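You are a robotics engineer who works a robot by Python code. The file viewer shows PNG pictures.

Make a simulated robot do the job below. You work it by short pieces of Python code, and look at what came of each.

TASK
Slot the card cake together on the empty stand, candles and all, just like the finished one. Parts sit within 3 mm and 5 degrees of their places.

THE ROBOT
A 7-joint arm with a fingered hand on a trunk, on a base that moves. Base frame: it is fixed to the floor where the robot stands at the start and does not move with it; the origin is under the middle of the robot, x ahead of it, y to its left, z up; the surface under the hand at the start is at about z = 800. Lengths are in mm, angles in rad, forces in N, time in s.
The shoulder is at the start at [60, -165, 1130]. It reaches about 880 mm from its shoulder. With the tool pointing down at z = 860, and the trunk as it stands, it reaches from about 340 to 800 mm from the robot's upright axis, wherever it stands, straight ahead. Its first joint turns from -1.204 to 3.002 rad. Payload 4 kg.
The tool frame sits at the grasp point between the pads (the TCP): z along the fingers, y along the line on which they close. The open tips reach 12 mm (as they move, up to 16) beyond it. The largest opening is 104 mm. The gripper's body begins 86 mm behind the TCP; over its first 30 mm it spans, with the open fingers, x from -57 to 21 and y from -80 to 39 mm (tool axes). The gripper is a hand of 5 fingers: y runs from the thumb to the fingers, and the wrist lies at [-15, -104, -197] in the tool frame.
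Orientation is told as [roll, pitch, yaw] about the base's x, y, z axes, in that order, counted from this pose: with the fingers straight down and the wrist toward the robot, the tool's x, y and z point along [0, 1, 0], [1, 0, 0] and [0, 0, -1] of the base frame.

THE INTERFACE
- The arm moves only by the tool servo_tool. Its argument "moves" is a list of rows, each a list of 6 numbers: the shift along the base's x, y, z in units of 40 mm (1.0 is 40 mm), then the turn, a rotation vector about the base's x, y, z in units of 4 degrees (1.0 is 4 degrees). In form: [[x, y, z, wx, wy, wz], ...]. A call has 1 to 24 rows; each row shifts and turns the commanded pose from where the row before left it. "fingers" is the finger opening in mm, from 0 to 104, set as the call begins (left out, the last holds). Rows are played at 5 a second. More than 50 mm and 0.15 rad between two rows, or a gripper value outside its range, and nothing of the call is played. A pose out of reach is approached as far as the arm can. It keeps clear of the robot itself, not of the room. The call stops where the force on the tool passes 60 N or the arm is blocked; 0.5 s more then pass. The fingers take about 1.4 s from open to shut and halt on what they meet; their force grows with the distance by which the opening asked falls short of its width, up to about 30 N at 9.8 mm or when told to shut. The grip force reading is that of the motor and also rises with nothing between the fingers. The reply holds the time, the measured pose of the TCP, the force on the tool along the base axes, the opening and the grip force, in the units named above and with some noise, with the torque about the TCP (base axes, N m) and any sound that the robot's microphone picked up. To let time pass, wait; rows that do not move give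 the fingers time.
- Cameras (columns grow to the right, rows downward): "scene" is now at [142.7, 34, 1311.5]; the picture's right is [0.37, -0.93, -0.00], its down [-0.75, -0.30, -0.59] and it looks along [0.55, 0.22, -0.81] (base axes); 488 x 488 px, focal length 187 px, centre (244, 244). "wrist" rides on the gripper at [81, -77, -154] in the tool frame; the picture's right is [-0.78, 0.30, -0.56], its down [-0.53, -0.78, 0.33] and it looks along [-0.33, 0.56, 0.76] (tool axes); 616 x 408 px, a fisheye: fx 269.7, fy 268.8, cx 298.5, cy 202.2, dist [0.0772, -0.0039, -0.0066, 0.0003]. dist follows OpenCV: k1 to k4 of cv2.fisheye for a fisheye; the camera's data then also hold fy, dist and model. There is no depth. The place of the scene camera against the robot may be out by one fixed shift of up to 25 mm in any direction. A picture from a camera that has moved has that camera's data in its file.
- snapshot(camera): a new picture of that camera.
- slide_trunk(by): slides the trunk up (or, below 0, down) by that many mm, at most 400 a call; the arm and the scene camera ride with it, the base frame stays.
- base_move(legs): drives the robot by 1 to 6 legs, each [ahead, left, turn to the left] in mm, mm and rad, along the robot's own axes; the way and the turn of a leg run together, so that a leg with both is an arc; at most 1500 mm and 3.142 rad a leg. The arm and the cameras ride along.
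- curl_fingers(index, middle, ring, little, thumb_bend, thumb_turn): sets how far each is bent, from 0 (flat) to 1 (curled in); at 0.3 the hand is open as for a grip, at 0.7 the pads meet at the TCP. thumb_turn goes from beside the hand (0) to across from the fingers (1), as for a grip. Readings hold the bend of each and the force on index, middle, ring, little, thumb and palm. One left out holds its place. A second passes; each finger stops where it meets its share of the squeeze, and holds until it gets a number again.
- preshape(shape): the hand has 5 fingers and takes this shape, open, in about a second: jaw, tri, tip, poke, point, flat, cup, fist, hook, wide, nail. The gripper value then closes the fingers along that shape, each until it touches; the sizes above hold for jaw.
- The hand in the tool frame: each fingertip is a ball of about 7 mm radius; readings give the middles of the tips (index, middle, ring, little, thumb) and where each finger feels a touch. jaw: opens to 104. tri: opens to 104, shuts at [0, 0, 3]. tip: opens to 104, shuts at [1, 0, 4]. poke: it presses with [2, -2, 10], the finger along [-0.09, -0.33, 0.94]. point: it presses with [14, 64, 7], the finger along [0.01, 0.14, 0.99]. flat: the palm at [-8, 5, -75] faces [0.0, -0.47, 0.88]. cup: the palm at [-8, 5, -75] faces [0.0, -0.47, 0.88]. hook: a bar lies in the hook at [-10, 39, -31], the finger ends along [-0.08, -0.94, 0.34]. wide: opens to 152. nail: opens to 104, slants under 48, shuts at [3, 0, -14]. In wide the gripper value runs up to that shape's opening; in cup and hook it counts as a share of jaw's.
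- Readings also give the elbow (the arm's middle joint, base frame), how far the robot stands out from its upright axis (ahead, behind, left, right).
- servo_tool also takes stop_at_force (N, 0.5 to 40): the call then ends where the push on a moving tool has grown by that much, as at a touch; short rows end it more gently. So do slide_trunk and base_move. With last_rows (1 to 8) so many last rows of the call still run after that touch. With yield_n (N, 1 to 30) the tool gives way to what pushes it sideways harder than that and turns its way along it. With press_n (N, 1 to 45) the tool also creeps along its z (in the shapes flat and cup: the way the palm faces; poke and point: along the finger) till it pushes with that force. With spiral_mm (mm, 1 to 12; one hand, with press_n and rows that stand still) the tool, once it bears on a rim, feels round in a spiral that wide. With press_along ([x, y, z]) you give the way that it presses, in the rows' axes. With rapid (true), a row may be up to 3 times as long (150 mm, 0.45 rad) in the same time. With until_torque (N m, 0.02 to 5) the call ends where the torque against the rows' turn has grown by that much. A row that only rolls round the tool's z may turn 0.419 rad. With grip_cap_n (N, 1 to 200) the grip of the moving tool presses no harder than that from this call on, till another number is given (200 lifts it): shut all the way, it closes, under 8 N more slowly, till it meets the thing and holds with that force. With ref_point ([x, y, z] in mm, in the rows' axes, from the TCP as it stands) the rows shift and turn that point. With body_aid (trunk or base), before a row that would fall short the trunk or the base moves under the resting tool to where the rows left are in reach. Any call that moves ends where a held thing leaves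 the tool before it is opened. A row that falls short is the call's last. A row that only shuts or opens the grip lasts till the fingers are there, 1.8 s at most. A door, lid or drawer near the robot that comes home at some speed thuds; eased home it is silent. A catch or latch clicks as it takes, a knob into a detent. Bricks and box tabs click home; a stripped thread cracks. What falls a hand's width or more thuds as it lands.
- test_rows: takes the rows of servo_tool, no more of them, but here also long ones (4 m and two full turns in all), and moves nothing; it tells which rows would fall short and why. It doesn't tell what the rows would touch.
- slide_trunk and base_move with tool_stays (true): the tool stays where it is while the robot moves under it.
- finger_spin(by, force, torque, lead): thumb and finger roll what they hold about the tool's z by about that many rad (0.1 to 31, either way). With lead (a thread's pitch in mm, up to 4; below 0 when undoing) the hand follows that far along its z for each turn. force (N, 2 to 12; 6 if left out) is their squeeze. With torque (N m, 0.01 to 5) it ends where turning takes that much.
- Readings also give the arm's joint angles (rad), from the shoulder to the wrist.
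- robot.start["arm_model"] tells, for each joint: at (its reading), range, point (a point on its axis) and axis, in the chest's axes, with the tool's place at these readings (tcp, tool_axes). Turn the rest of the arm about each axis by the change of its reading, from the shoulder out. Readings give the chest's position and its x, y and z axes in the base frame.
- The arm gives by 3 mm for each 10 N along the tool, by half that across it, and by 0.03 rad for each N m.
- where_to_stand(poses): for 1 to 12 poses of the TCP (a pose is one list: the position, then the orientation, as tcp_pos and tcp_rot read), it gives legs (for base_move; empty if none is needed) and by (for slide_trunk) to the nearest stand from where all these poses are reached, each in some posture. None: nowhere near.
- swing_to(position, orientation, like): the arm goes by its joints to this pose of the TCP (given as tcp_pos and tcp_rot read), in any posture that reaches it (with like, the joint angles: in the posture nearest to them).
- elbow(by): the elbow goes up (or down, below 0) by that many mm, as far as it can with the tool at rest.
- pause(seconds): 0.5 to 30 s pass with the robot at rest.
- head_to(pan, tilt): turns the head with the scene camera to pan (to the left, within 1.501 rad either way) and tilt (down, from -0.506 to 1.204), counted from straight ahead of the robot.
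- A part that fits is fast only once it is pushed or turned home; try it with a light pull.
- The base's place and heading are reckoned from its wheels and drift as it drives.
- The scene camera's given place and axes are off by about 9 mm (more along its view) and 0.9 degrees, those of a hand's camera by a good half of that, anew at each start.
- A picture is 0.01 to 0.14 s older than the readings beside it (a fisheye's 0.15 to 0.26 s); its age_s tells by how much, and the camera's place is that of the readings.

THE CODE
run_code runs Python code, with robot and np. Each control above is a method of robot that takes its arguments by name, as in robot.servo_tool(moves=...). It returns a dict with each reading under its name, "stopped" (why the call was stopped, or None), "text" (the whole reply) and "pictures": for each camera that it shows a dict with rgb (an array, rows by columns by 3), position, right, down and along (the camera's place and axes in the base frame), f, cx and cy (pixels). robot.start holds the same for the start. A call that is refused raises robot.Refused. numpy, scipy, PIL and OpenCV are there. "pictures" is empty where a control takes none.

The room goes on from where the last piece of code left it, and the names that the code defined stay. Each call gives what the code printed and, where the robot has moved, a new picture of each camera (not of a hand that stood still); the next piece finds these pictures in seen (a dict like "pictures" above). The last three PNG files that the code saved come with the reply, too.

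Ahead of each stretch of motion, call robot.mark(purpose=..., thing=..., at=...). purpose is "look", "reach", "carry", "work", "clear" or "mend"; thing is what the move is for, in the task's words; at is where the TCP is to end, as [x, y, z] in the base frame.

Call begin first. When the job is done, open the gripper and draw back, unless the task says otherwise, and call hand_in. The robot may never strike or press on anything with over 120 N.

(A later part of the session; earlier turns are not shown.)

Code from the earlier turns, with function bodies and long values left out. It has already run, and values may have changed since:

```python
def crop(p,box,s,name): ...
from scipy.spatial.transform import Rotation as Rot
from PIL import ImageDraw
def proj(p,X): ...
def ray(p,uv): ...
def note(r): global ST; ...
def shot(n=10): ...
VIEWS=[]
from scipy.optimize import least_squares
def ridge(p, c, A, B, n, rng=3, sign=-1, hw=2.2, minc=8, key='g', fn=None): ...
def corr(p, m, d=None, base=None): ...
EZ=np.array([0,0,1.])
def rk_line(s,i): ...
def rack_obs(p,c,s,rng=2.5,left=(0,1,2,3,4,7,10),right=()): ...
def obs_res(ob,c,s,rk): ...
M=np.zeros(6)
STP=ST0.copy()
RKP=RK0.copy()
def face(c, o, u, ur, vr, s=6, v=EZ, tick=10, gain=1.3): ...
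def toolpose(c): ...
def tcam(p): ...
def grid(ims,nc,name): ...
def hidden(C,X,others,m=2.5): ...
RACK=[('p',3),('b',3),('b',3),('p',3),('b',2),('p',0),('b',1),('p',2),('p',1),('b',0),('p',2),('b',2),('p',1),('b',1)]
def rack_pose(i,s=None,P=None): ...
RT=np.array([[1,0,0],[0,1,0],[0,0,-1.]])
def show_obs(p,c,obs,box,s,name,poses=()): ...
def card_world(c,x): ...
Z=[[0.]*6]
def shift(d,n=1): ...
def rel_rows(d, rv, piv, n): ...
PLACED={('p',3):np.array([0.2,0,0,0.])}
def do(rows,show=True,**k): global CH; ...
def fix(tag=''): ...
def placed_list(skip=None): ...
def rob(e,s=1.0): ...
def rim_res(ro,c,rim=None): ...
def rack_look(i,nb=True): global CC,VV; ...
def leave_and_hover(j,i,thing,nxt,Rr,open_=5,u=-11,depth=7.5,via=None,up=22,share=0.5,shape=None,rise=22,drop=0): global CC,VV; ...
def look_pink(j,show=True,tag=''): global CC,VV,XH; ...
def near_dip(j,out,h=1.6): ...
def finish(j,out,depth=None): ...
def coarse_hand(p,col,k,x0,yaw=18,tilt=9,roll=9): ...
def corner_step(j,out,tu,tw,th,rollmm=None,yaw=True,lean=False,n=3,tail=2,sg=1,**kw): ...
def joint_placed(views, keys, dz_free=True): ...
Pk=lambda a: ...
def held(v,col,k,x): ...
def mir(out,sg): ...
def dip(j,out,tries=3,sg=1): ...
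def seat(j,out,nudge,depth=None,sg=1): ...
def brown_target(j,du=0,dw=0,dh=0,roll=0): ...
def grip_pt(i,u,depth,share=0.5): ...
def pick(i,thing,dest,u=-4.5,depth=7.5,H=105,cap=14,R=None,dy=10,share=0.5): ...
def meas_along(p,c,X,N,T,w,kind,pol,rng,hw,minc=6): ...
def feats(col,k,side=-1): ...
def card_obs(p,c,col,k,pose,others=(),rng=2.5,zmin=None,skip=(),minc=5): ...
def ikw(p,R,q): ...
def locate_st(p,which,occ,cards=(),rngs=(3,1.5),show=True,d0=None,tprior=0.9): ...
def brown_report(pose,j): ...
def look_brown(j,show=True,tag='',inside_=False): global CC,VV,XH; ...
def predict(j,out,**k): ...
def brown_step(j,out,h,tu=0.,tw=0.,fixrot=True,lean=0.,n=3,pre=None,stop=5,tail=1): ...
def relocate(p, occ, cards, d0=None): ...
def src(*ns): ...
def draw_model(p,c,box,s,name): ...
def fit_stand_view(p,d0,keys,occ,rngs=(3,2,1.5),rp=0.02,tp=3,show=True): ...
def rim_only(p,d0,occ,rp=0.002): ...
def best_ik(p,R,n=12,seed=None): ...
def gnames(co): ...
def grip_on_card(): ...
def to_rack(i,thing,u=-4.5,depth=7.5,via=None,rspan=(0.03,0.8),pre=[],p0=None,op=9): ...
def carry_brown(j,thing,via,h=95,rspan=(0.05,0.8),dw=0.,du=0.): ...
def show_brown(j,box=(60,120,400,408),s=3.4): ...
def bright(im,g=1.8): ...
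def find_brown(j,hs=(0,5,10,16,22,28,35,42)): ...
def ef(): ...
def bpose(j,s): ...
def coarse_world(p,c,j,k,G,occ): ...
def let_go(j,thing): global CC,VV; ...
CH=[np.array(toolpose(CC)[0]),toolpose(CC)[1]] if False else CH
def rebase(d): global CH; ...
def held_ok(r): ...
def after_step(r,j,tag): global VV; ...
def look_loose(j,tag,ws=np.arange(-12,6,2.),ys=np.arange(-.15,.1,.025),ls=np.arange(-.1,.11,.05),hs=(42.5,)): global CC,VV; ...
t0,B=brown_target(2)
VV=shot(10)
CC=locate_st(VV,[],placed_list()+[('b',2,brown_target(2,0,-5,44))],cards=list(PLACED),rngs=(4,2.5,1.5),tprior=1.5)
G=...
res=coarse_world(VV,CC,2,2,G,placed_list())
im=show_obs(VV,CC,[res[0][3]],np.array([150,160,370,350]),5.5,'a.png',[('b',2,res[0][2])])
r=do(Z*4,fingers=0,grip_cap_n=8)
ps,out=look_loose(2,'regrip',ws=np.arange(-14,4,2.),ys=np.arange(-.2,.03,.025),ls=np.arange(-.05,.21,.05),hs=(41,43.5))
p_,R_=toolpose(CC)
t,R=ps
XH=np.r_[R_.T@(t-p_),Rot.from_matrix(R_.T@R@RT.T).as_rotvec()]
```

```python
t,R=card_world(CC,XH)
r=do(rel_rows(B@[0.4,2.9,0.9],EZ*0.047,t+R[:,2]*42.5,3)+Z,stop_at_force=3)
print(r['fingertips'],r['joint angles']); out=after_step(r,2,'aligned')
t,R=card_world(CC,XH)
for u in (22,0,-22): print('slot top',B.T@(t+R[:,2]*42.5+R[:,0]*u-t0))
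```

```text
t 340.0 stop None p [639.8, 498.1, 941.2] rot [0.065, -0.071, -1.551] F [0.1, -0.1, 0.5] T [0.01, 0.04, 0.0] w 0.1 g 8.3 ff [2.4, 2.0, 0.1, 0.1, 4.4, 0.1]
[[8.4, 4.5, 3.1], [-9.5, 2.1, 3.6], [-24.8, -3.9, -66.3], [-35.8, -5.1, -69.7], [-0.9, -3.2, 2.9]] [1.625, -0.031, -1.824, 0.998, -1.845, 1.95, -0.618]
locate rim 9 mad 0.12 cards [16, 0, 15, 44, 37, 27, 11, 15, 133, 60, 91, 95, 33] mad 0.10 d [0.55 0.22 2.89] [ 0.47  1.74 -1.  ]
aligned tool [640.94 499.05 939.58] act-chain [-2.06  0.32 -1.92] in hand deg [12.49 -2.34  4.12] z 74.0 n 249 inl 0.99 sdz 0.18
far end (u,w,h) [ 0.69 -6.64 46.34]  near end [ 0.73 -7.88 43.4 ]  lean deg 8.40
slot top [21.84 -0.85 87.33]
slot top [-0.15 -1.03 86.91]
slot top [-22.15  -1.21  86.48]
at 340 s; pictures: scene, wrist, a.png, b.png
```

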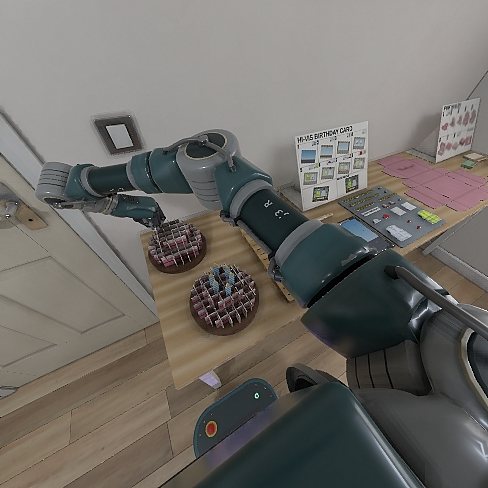

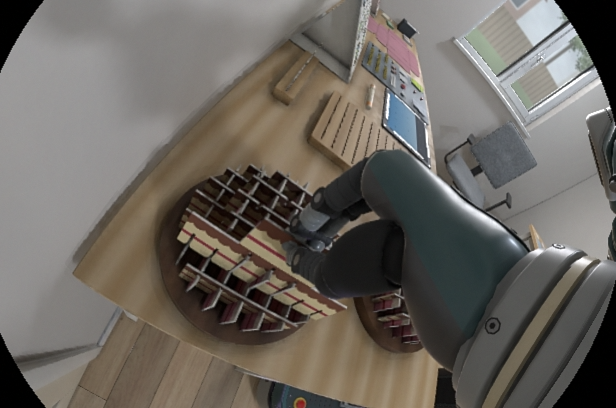

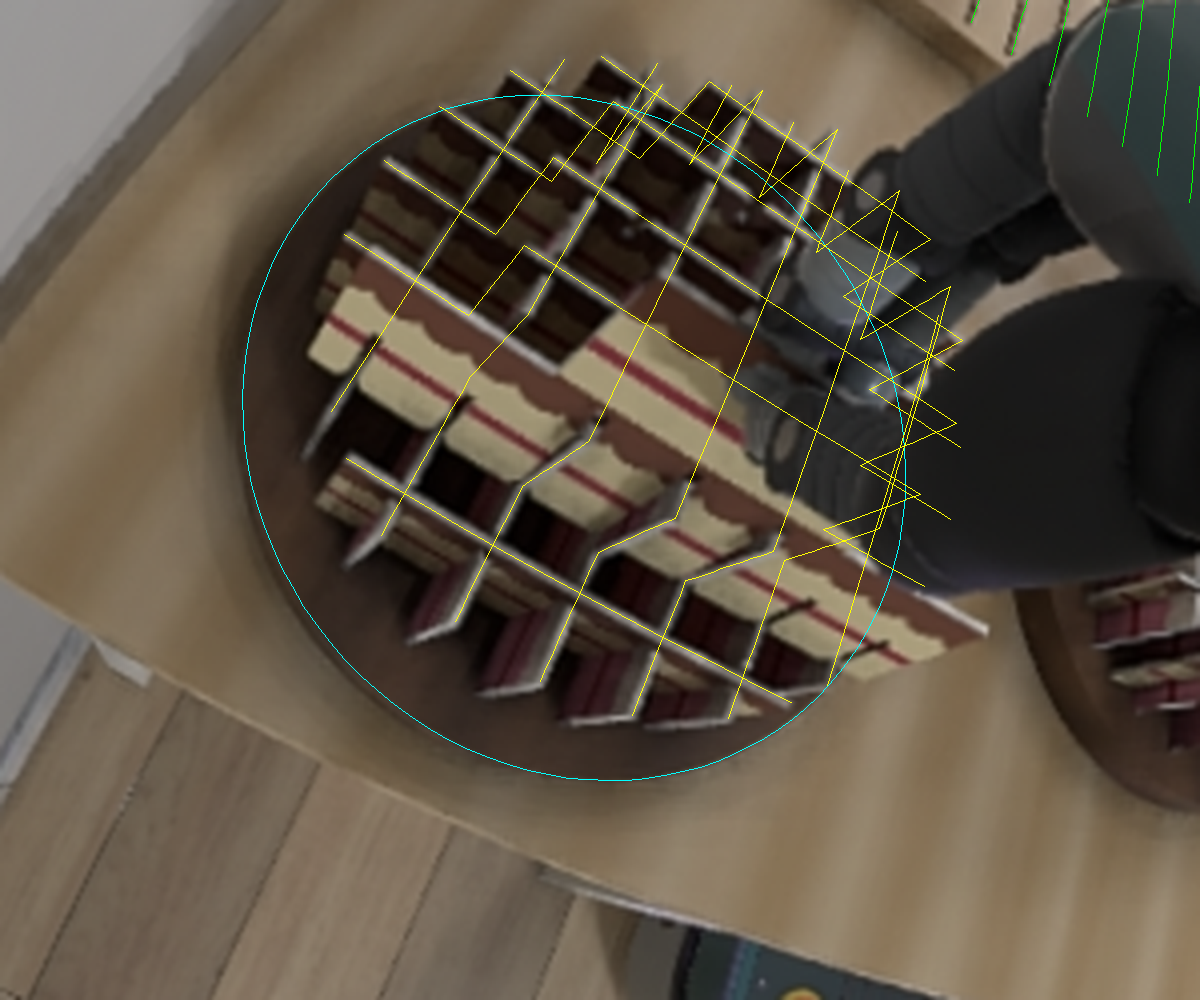

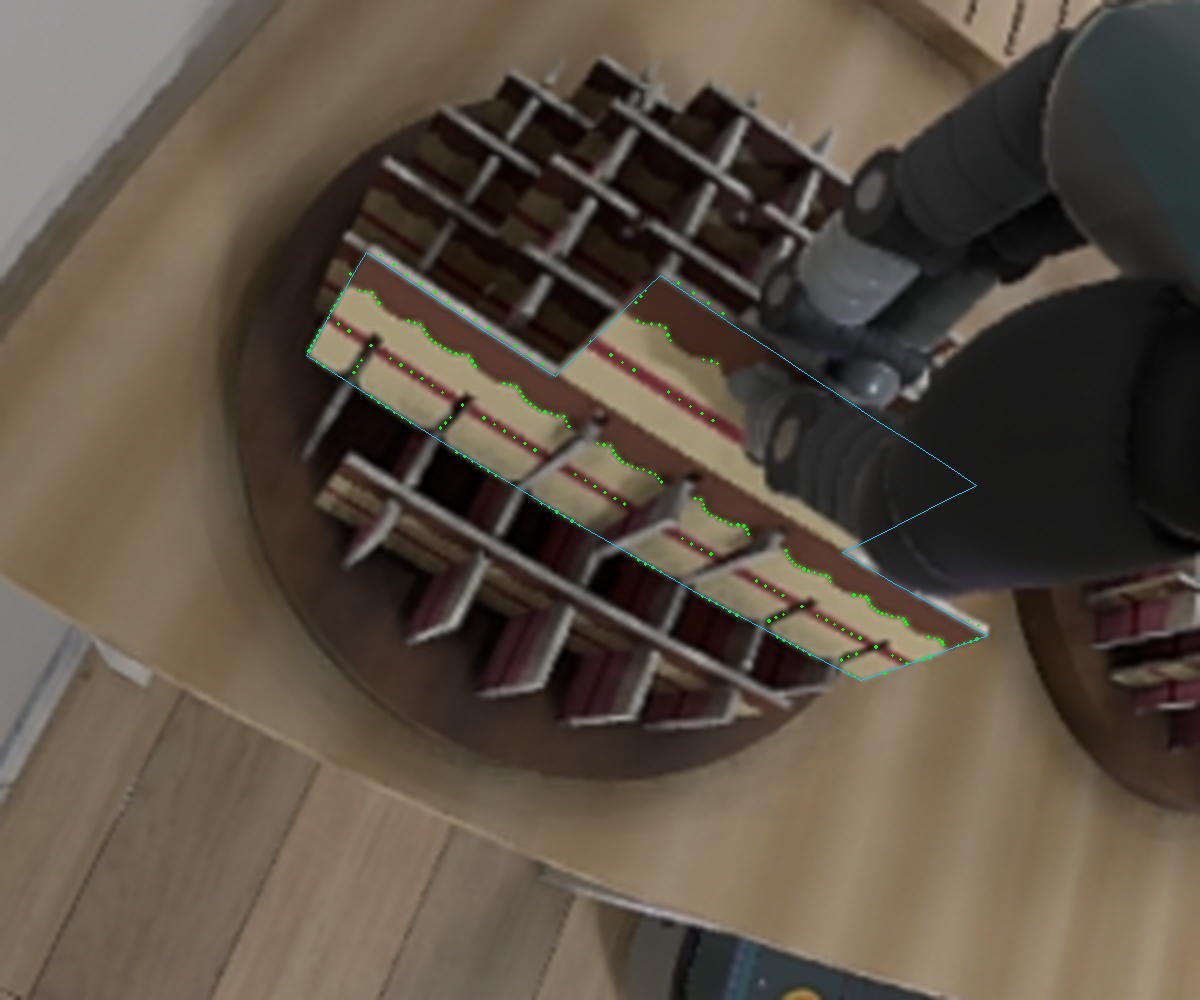

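```python
robot.mark(purpose='clear',thing='last tall brown card',at=list(map(float,CH[0]+[0,0,20])))
r=do(Z*3,fingers=8)
ps,out=look_loose(2,'opened',ws=np.arange(-12,4,2.),ys=np.arange(-.15,.08,.025),ls=np.arange(-.05,.21,.05),hs=(36,40,42.5))
t,R=ps
for u in (22,0,-22): print('slot top',B.T@(t+R[:,2]*42.5+R[:,0]*u-t0))
```

```text
t 341.8 stop None p [639.7, 498.3, 941.1] rot [0.065, -0.071, -1.551] F [0.3, 0.5, 0.4] T [0.0, -0.02, 0.01] w 8.8 g 0.1 ff [0.0, 0.0, 0.1, 0.1, 0.4, 0.0]
   mean force [0.15, -0.05, -0.13]
locate rim 5 mad 0.21 cards [18, 0, 13, 64, 52, 8, 0, 18, 100, 66, 109, 120, 35] mad 0.12 d [0.33 0.14 1.94] [ 0.49  1.96 -0.92]
opened tool [640.87 499.46 939.6 ] actual-chain [-2.13  0.73 -1.9 ] [0.8  5.47 0.82]
0 [  7.87  11.04 117.78]
1 [ -9.69  11.88 116.97]
4 [ -1.49  -5.53 118.1 ]
200 203 [0.07 0.19 0.49] far end (u,w,h) [ 0.28 -1.64 44.2 ]  near end [ 0.39  2.73 40.33]  lean deg -0.19
slot top [21.23 -0.23 85.31]
slot top [-0.75  0.4  84.75]
slot top [-22.73   1.04  84.19]
at 342 s; pictures: scene, wrist, a.png
```

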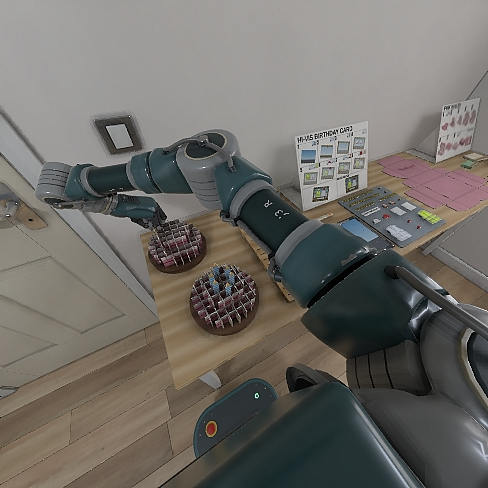

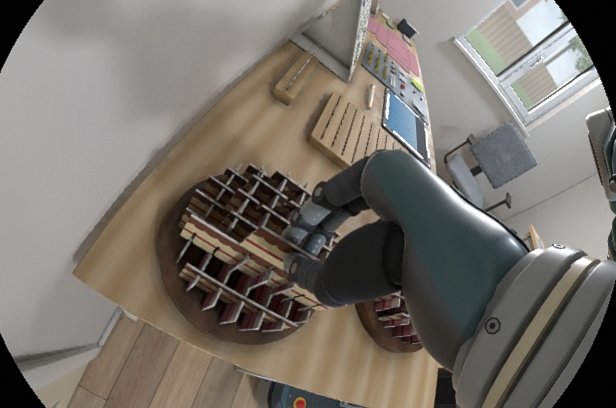

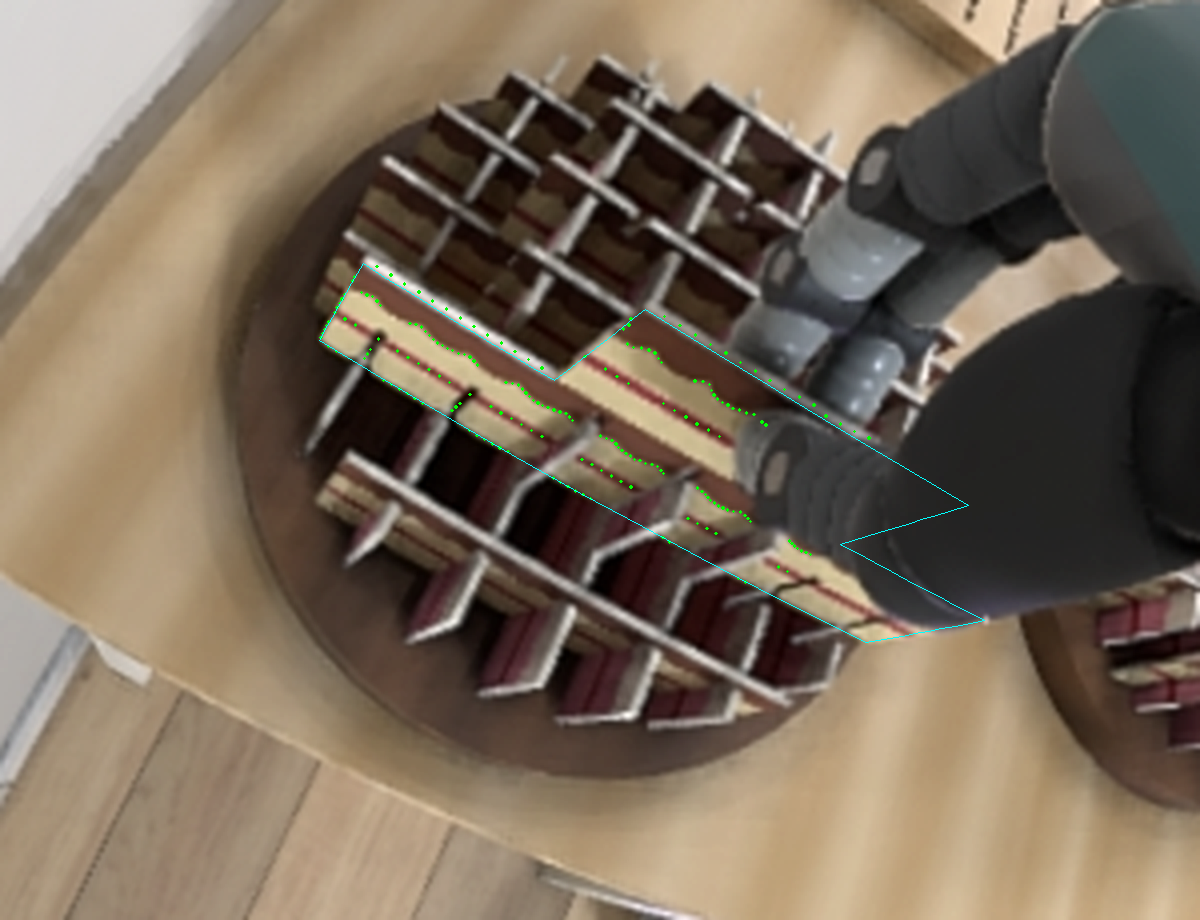

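```python
r=do(shift(B@[0.2,0.3,-4])+shift([0,0,-5])+shift([0,0,-5])+Z,stop_at_force=3)
ps,out=look_loose(2,'guided',ws=np.arange(-6,5,2.),ys=np.arange(-.05,.06,.025),ls=np.arange(-.1,.11,.05),hs=(26,29,32,36,42.5))
```

```text
t 342.8 stop None p [642.4, 498.9, 928.0] rot [0.065, -0.071, -1.551] F [0.8, 0.5, 0.0] T [-0.01, -0.02, -0.01] w 5.7 g 0.0 ff [0.0, 0.0, 0.0, 0.1, 0.4, 0.0]
locate rim 4 mad 0.17 cards [17, 0, 24, 52, 36, 6, 0, 15, 101, 50, 98, 116, 35] mad 0.11 d [0.29 0.36 1.69] [-0.45  0.92 -0.52]
guided tool [641.41 499.32 926.39] actual-chain [-1.78  0.89 -1.11] [1.18 3.11 1.52]
0 [  8.43  11.15 104.59]
1 [ -9.14  12.02 103.73]
4 [  0.08  -4.86 103.49]
175 184 [0.07 0.21 0.56] far end (u,w,h) [ 0.55 -2.27 29.85]  near end [ 0.56 -2.29 28.15]  lean deg 2.61
at 343 s; pictures: scene, wrist, a.png
```

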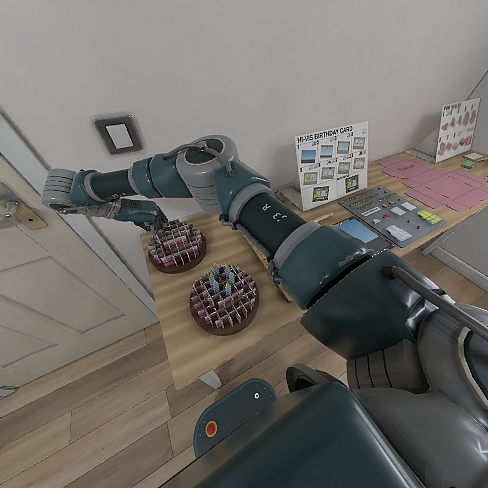

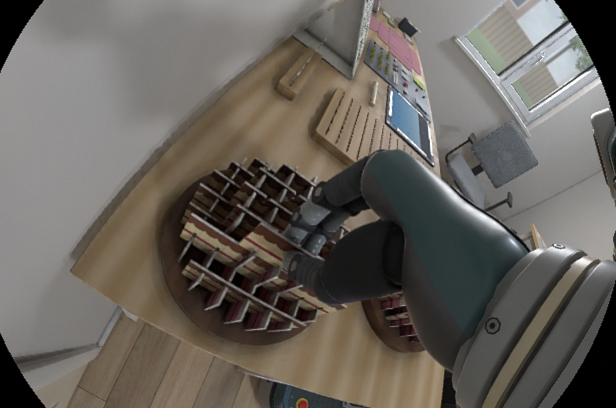

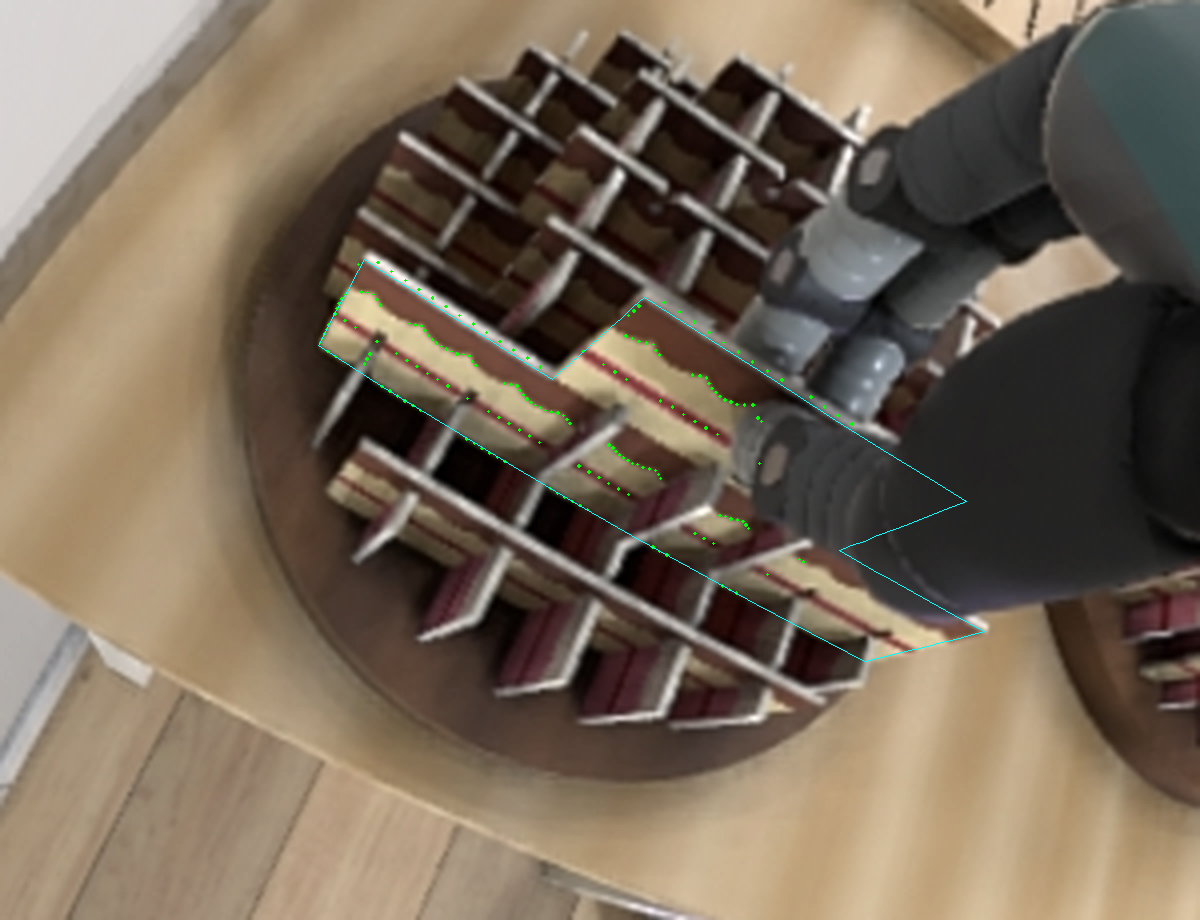

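```python
r=do(Z*3,fingers=20); print(r['fingertips'])
VV=shot(12); VV['open']=True
CC=locate_st(VV,[],placed_list()+[('b',2,brown_target(2,0,0,10))],cards=list(PLACED),rngs=(4,2.5,1.5),tprior=1.5); fix('opened')
bb=find_brown(2)
im=show_obs(VV,CC,[bb[2]],np.array([130,140,400,360]),4.5,'a.png',[('b',2,brown_target(2))]); bright(im,1.4).save('a.png')
```

```text
t 343.9 stop None p [642.3, 498.9, 928.1] rot [0.065, -0.071, -1.551] F [0.0, 0.8, -0.4] T [0.0, -0.01, -0.02] w 20.3 g 0.0 ff [0.0, 0.1, 0.1, 0.0, 0.0, 0.1]
   mean force [-0.17, 0.35, -0.19]
[[8.4, 16.6, 3.6], [-9.3, 16.7, 3.3], [-24.7, -7.2, -55.4], [-36.2, -8.1, -62.3], [0.1, -18.1, 3.3]]
locate rim 4 mad 0.14 cards [21, 0, 27, 62, 44, 6, 0, 14, 101, 51, 97, 116, 141] mad 0.10 d [0.45 0.84 2.38] [-0.64  1.24 -0.54]
opened tool [641.2  499.63 926.53] actual-chain [-1.99  1.2  -0.97] [1.89 3.64 2.08]
inl 157 / 160 sd [0.1  0.34 1.01]
far end (u,w,h) [ 0.08 -0.47  1.19]  near end [ 0.08 -0.95 -0.27]  lean deg 0.16
at 344 s; pictures: scene, wrist, a.png
```

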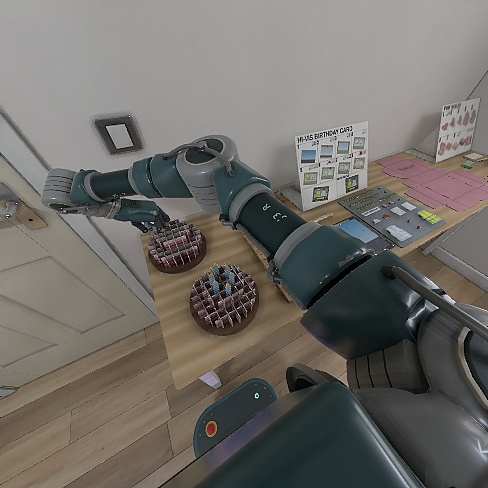

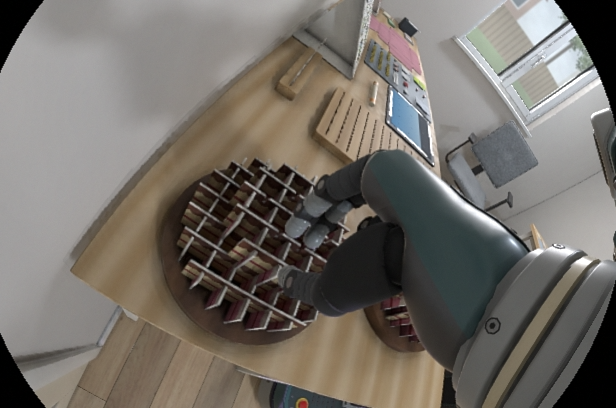

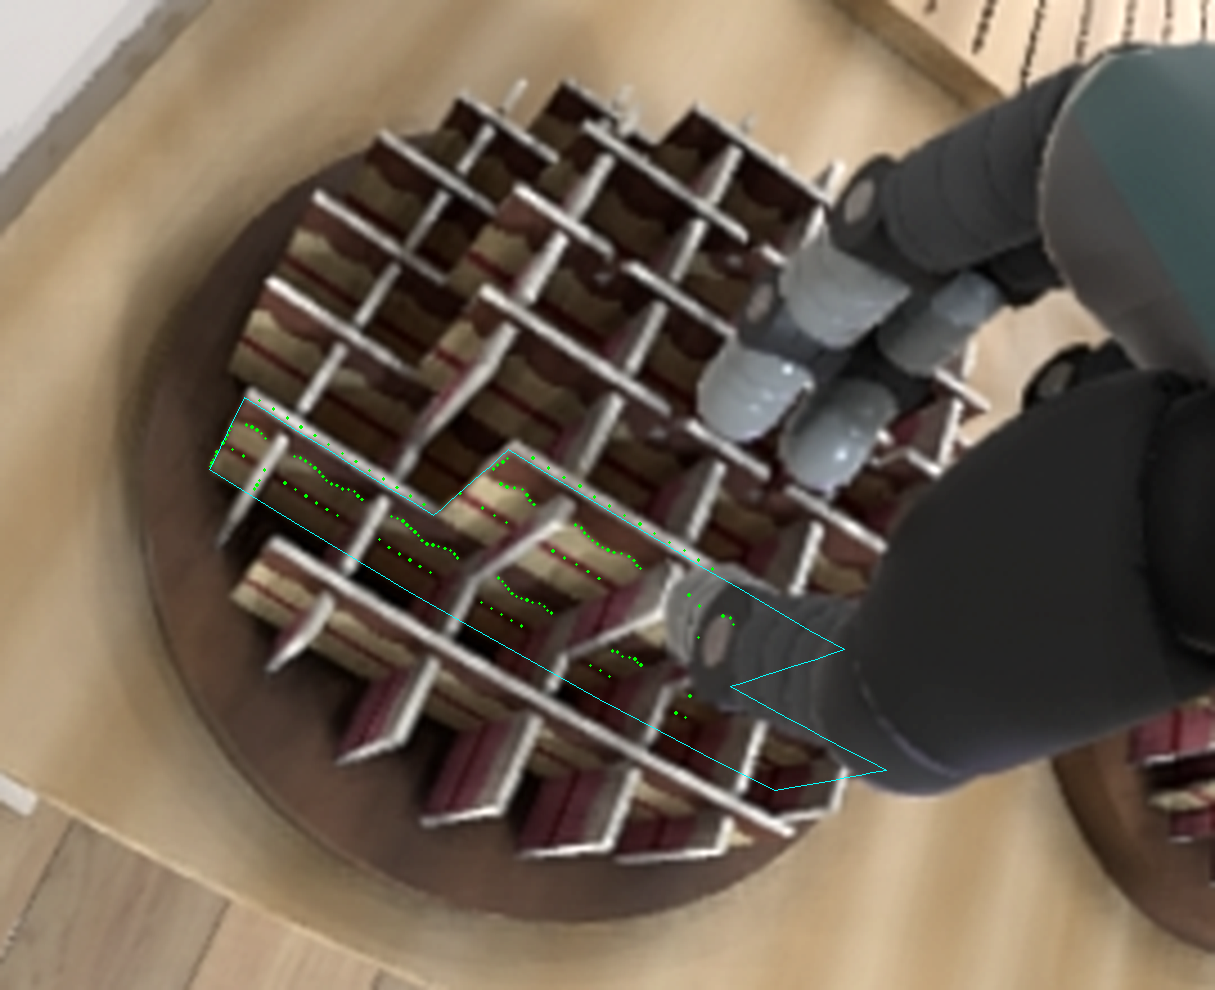

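```python
PLACED['b',2]=np.zeros(4)
for v in VIEWS[92:]:
    if abs(v['st']['tcp_rot'][2])<0.3: print(v['id'],v['st']['clock'],v['st']['tcp_pos'],v['st']['shape'],v['st']['width'])
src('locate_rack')
```

```text
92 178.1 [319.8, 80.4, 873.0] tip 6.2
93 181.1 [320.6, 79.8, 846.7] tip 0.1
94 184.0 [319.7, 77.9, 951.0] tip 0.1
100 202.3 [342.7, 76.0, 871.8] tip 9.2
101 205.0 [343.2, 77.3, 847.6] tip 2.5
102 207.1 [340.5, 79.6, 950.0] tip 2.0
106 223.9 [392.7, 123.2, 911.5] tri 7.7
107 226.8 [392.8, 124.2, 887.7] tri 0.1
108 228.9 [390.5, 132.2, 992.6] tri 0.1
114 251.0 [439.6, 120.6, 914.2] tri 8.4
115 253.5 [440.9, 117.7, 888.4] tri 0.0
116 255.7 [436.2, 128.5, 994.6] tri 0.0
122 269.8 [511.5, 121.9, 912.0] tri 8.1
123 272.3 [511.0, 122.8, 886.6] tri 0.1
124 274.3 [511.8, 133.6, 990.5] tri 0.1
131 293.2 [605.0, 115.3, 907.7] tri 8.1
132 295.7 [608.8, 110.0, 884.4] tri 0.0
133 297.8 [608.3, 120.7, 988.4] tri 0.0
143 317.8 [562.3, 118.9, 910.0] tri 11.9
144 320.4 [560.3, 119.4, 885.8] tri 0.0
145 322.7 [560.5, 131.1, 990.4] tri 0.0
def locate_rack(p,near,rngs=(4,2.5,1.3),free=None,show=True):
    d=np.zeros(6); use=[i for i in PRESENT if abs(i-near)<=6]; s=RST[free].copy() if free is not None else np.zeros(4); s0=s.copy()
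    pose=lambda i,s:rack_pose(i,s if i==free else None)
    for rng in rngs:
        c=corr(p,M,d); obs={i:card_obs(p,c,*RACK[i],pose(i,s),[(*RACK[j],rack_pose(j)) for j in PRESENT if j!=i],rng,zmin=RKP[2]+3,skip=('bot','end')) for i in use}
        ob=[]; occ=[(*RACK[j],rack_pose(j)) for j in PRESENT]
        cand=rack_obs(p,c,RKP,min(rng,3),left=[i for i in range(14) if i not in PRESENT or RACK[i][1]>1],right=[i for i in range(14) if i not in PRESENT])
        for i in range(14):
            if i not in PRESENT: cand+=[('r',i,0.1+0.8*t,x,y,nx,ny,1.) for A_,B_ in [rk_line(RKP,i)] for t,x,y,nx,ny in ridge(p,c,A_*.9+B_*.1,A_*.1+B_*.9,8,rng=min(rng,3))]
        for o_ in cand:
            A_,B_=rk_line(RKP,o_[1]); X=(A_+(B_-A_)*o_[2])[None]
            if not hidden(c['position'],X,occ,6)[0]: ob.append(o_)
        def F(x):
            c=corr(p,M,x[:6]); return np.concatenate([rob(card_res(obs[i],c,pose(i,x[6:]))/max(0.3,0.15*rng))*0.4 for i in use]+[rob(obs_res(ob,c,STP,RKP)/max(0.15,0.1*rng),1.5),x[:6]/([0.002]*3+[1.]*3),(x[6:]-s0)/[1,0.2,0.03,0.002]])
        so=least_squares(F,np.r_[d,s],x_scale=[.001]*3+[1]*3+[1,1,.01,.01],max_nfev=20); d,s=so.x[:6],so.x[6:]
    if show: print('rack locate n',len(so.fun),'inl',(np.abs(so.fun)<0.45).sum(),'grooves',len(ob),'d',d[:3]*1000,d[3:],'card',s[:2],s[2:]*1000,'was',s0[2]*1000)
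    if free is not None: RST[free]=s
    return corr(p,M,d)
at 344 s; pictures: none, as the robot has not moved
```

```python
def loc_grooves(p,pres=(),extra=(),show=True,d0=None,tp=1.2):
    d=np.zeros(6) if d0 is None else np.array(d0,float); occ=[(*RACK[j],rack_pose(j)) for j in pres]+list(extra)
    for rng in (4,2.5,1.5):
        c=corr(p,M,d); free=[i for i in range(14) if i not in pres]
        cand=rack_obs(p,c,RKP,min(rng,3),left=free,right=free)
        for i in free:
            A_,B_=rk_line(RKP,i); cand+=[('r',i,0.1+0.8*t,x,y,nx,ny,1.) for t,x,y,nx,ny in ridge(p,c,A_*.9+B_*.1,A_*.1+B_*.9,8,rng=min(rng,3))]
        ob=[]
        for o_ in cand:
            A_,B_=rk_line(RKP,o_[1]); X=(A_+(B_-A_)*o_[2])[None]
            if not hidden(c['position'],X,occ,6)[0]: ob.append(o_)
        so=least_squares(lambda x:np.r_[rob(obs_res(ob,corr(p,M,x),STP,RKP)/max(0.15,0.1*rng),1.5),x/([0.002]*3+[tp]*3)],d,x_scale=[.001]*3+[1]*3); d=so.x
    c=corr(p,M,d); c['d']=d
    if show: print(p['id'],len(ob),'mad %.2f'%np.median(np.abs(obs_res(ob,c,STP,RKP))),d[:3]*1000,d[3:])
    return c
PRES={102:[4,6,9,11,13],106:[4,6,9,11,13],108:[6,9,11,13],114:[6,9,11,13],116:[9,11,13],122:[9,11,13],124:[11,13],131:[11,13],132:[11,13],133:[11],143:[11],144:[11],145:[]}
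CV={}
for i,pr in PRES.items():
    v=VIEWS[i]; ex_=[]
    CV[i]=loc_grooves(v,pr)
ims=[]
for i in (102,108,116,124,133,145,143,131):
    ims.append(face(CV[i],[712,0,0],[0,-1,0],(-180,80),(800,890),s=4.5,gain=1.3,tick=20))
grid(ims[:4],1,'a.png'); grid(ims[4:],1,'b.png')
```

```text
102 61 mad 0.05 [ 0.6  -1.32 -2.74] [-1.44 -0.9  -1.94]
106 73 mad 0.05 [0.58 1.15 0.31] [-1.69 -0.91  0.86]
108 91 mad 0.05 [ 1.81 -1.34 -0.24] [-0.23 -0.88 -0.63]
114 86 mad 0.07 [0.33 0.28 0.38] [ 0.02 -0.15  1.12]
116 106 mad 0.05 [ 0.32 -0.65 -0.02] [-0.71 -0.26  0.44]
122 65 mad 0.07 [1.19 0.36 1.84] [1.15 0.61 1.26]
124 99 mad 0.04 [-0.52 -0.62 -1.3 ] [-1.5   0.27 -2.64]
131 43 mad 0.08 [ 0.76 -0.18  0.98] [ 0.68  0.46 -0.62]
132 38 mad 0.08 [0.23 0.55 0.48] [-0.03  0.83  0.93]
133 71 mad 0.03 [-0.61 -1.96  0.39] [ 0.28  0.11 -1.02]
143 70 mad 0.06 [ 0.38 -0.2   0.34] [-0.18 -0.46  2.04]
144 68 mad 0.05 [ 1.21  1.19 -0.22] [-0.36 -0.24  0.14]
145 94 mad 0.04 [ 0.01 -0.25 -0.87] [-1.14  0.28  0.65]
at 344 s; pictures: a.png, b.png
```

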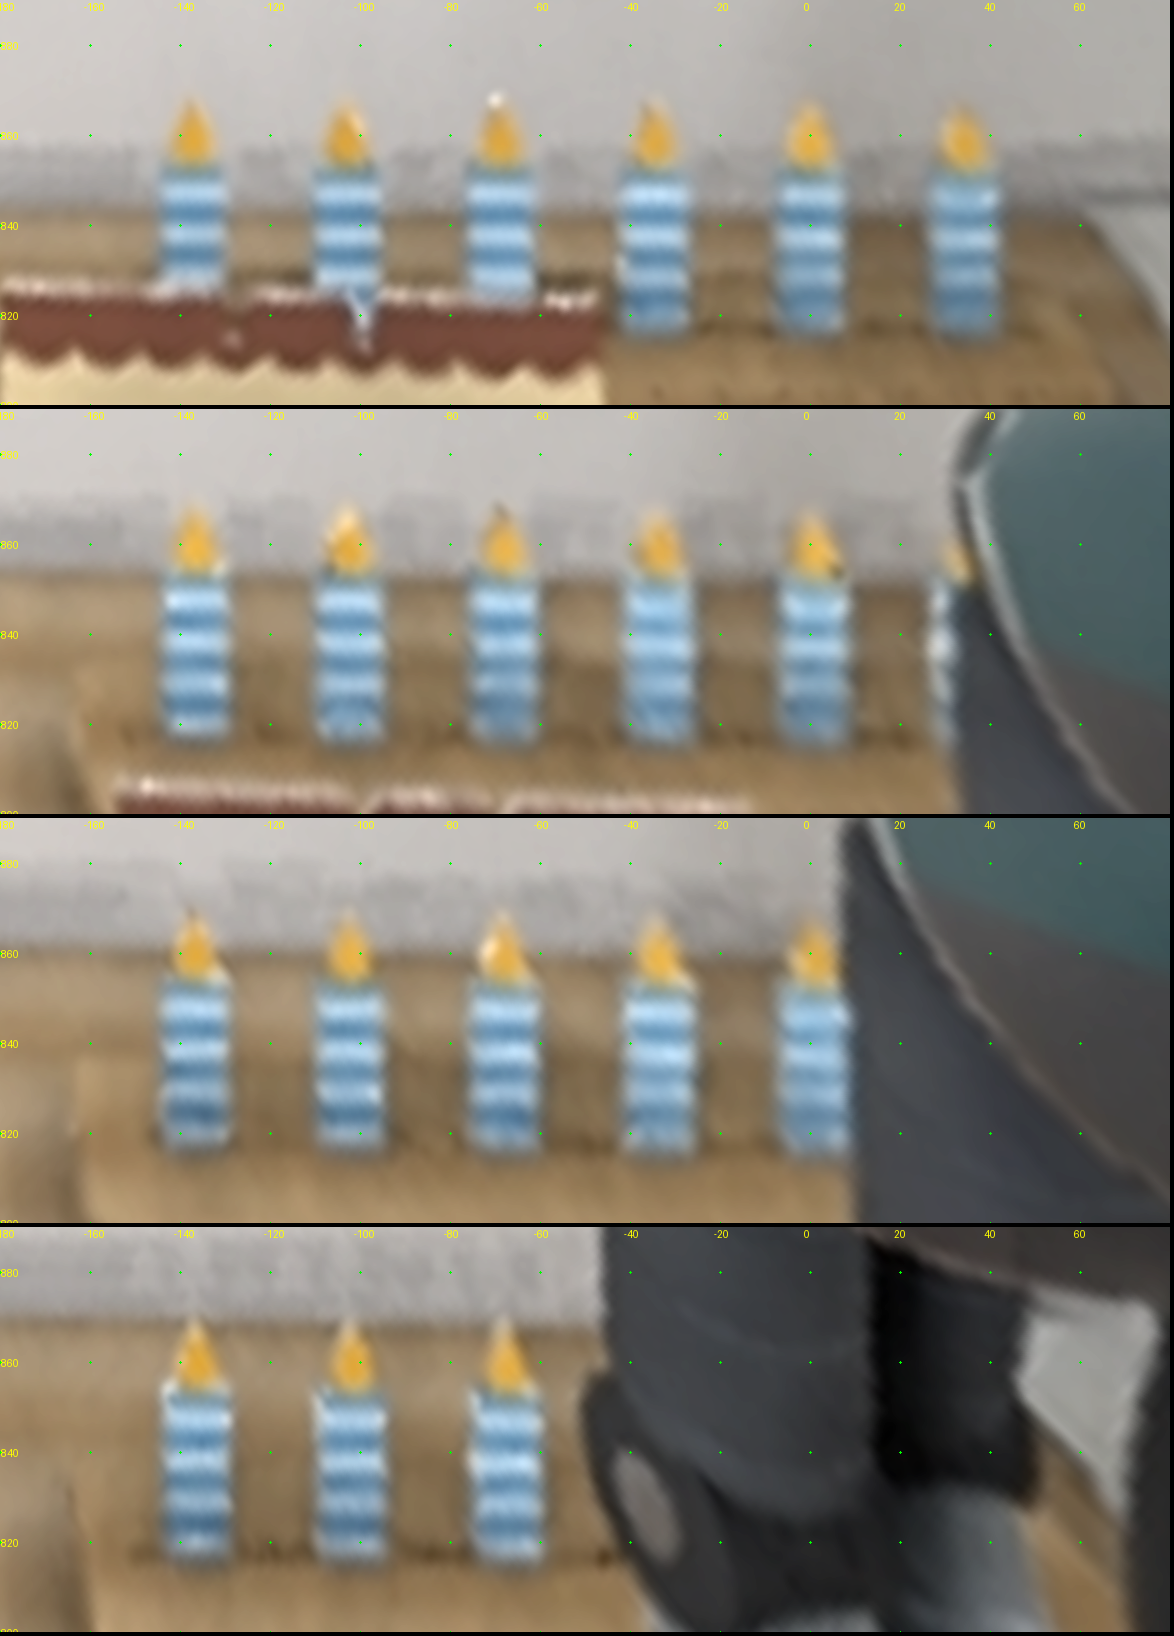

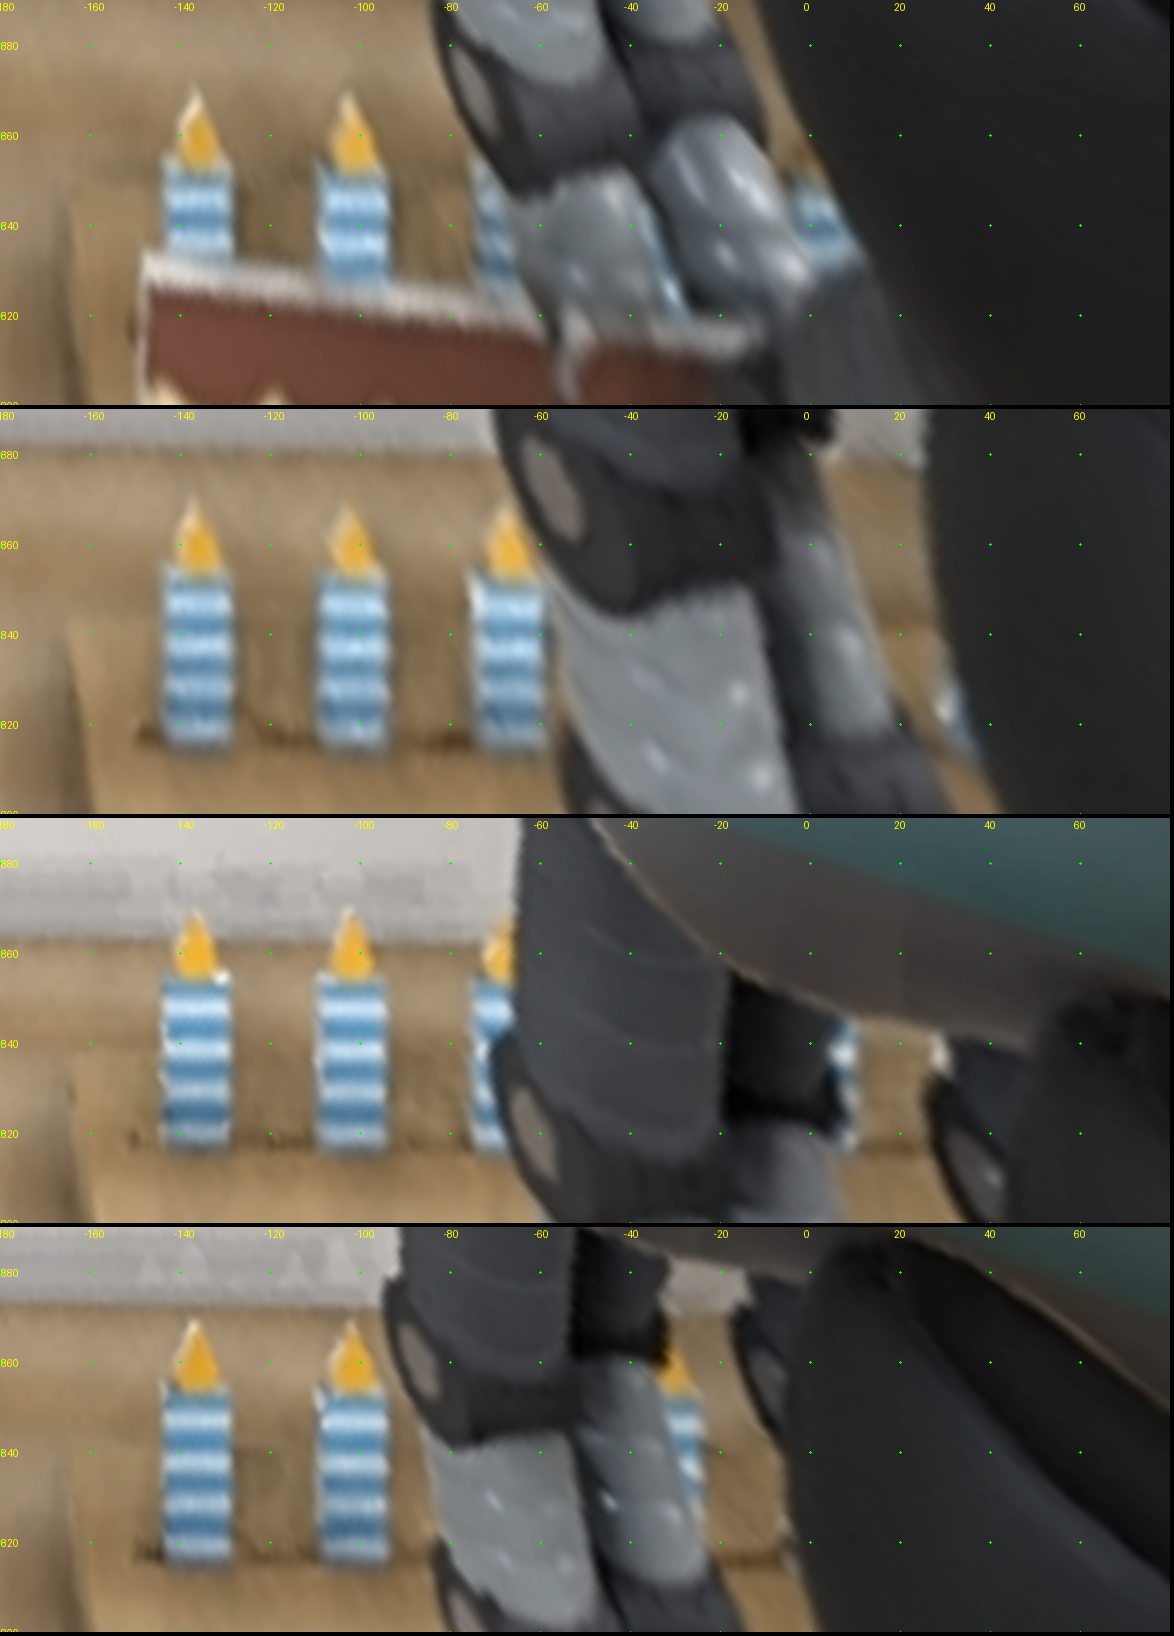

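```python
def on_plane_x(c,uv,x):
    d=ray(c,np.array(uv,float)); return c['position']+d*(x-c['position'][0])/d[0]
ims=[]
for i in (143,145,100,102):
    v=VIEWS[i]; c=tcam(v); im=bright(crop(v,(260,140,420,320),5,'t.png'),1.7); d=ImageDraw.Draw(im)
    for n in (0,1,4):
        q=(proj(c,np.array(v['st']['fingertips'][n]))-[260,140]+0.5)*5; d.ellipse([q[0]-3,q[1]-3,q[0]+3,q[1]+3],fill=(0,255,0))
    for x in range(260,420,20): d.text(((x-260)*5,2),str(x),fill=(255,255,0)); d.line([((x-260+.5)*5,12),((x-260+.5)*5,22)],fill=(255,255,0))
    for y in range(140,320,20): d.text((2,(y-140)*5-4),str(y),fill=(255,255,0)); d.line([(22,(y-140+.5)*5),(32,(y-140+.5)*5)],fill=(255,255,0))
    ims.append(im); print(i,v['st']['fingertips'],v['st']['bend'])
grid(ims[2:],2,'a.png')
# finished cake candles
print([ (v['id'],v['st']['tcp_pos'],v['st']['tcp_rot']) for v in VIEWS[:6]])
```

```text
143 [[9.3, 13.1, 3.8], [-8.8, 14.1, 4.3], [-24.8, -7.1, -54.8], [-35.5, -8.3, -62.0], [-0.6, -15.7, 2.5]] [0.65, 0.65, 0.95, 0.96, 0.65, 1.0]
145 [[9.2, 6.1, 4.0], [-8.9, 5.6, 3.0], [-24.8, -3.9, -66.1], [-36.6, -5.6, -69.6], [-0.1, -6.5, 3.2]] [0.7, 0.71, 1.0, 1.0, 0.7, 1.0]
100 [[0.9, 11.3, 4.6], [-8.5, -4.5, -47.1], [-24.9, -7.0, -54.8], [-37.1, -9.0, -61.8], [0.0, -12.8, 2.1]] [0.66, 0.93, 0.95, 0.97, 0.67, 1.0]
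102 [[1.7, 5.9, 3.5], [-7.0, -2.7, -59.7], [-25.6, -3.8, -65.5], [-36.2, -4.7, -69.7], [0.2, -5.0, 2.0]] [0.7, 1.0, 1.0, 1.0, 0.71, 1.0]
[(0, [576.8, 385.4, 975.7], [-0.002, -0.001, 0.005]), (1, [469.4, 110.6, 959.8], [0.001, -0.004, -0.004]), (2, [295.8, 124.7, 888.5], [0.001, 0.004, -0.019]), (3, [297.6, 136.7, 854.9], [0.004, 0.003, -0.042]), (4, [297.4, 136.2, 854.9], [0.004, 0.003, -0.042]), (5, [297.8, 136.7, 923.8], [0.004, 0.005, -0.042])]
at 344 s; pictures: t.png, a.png
```

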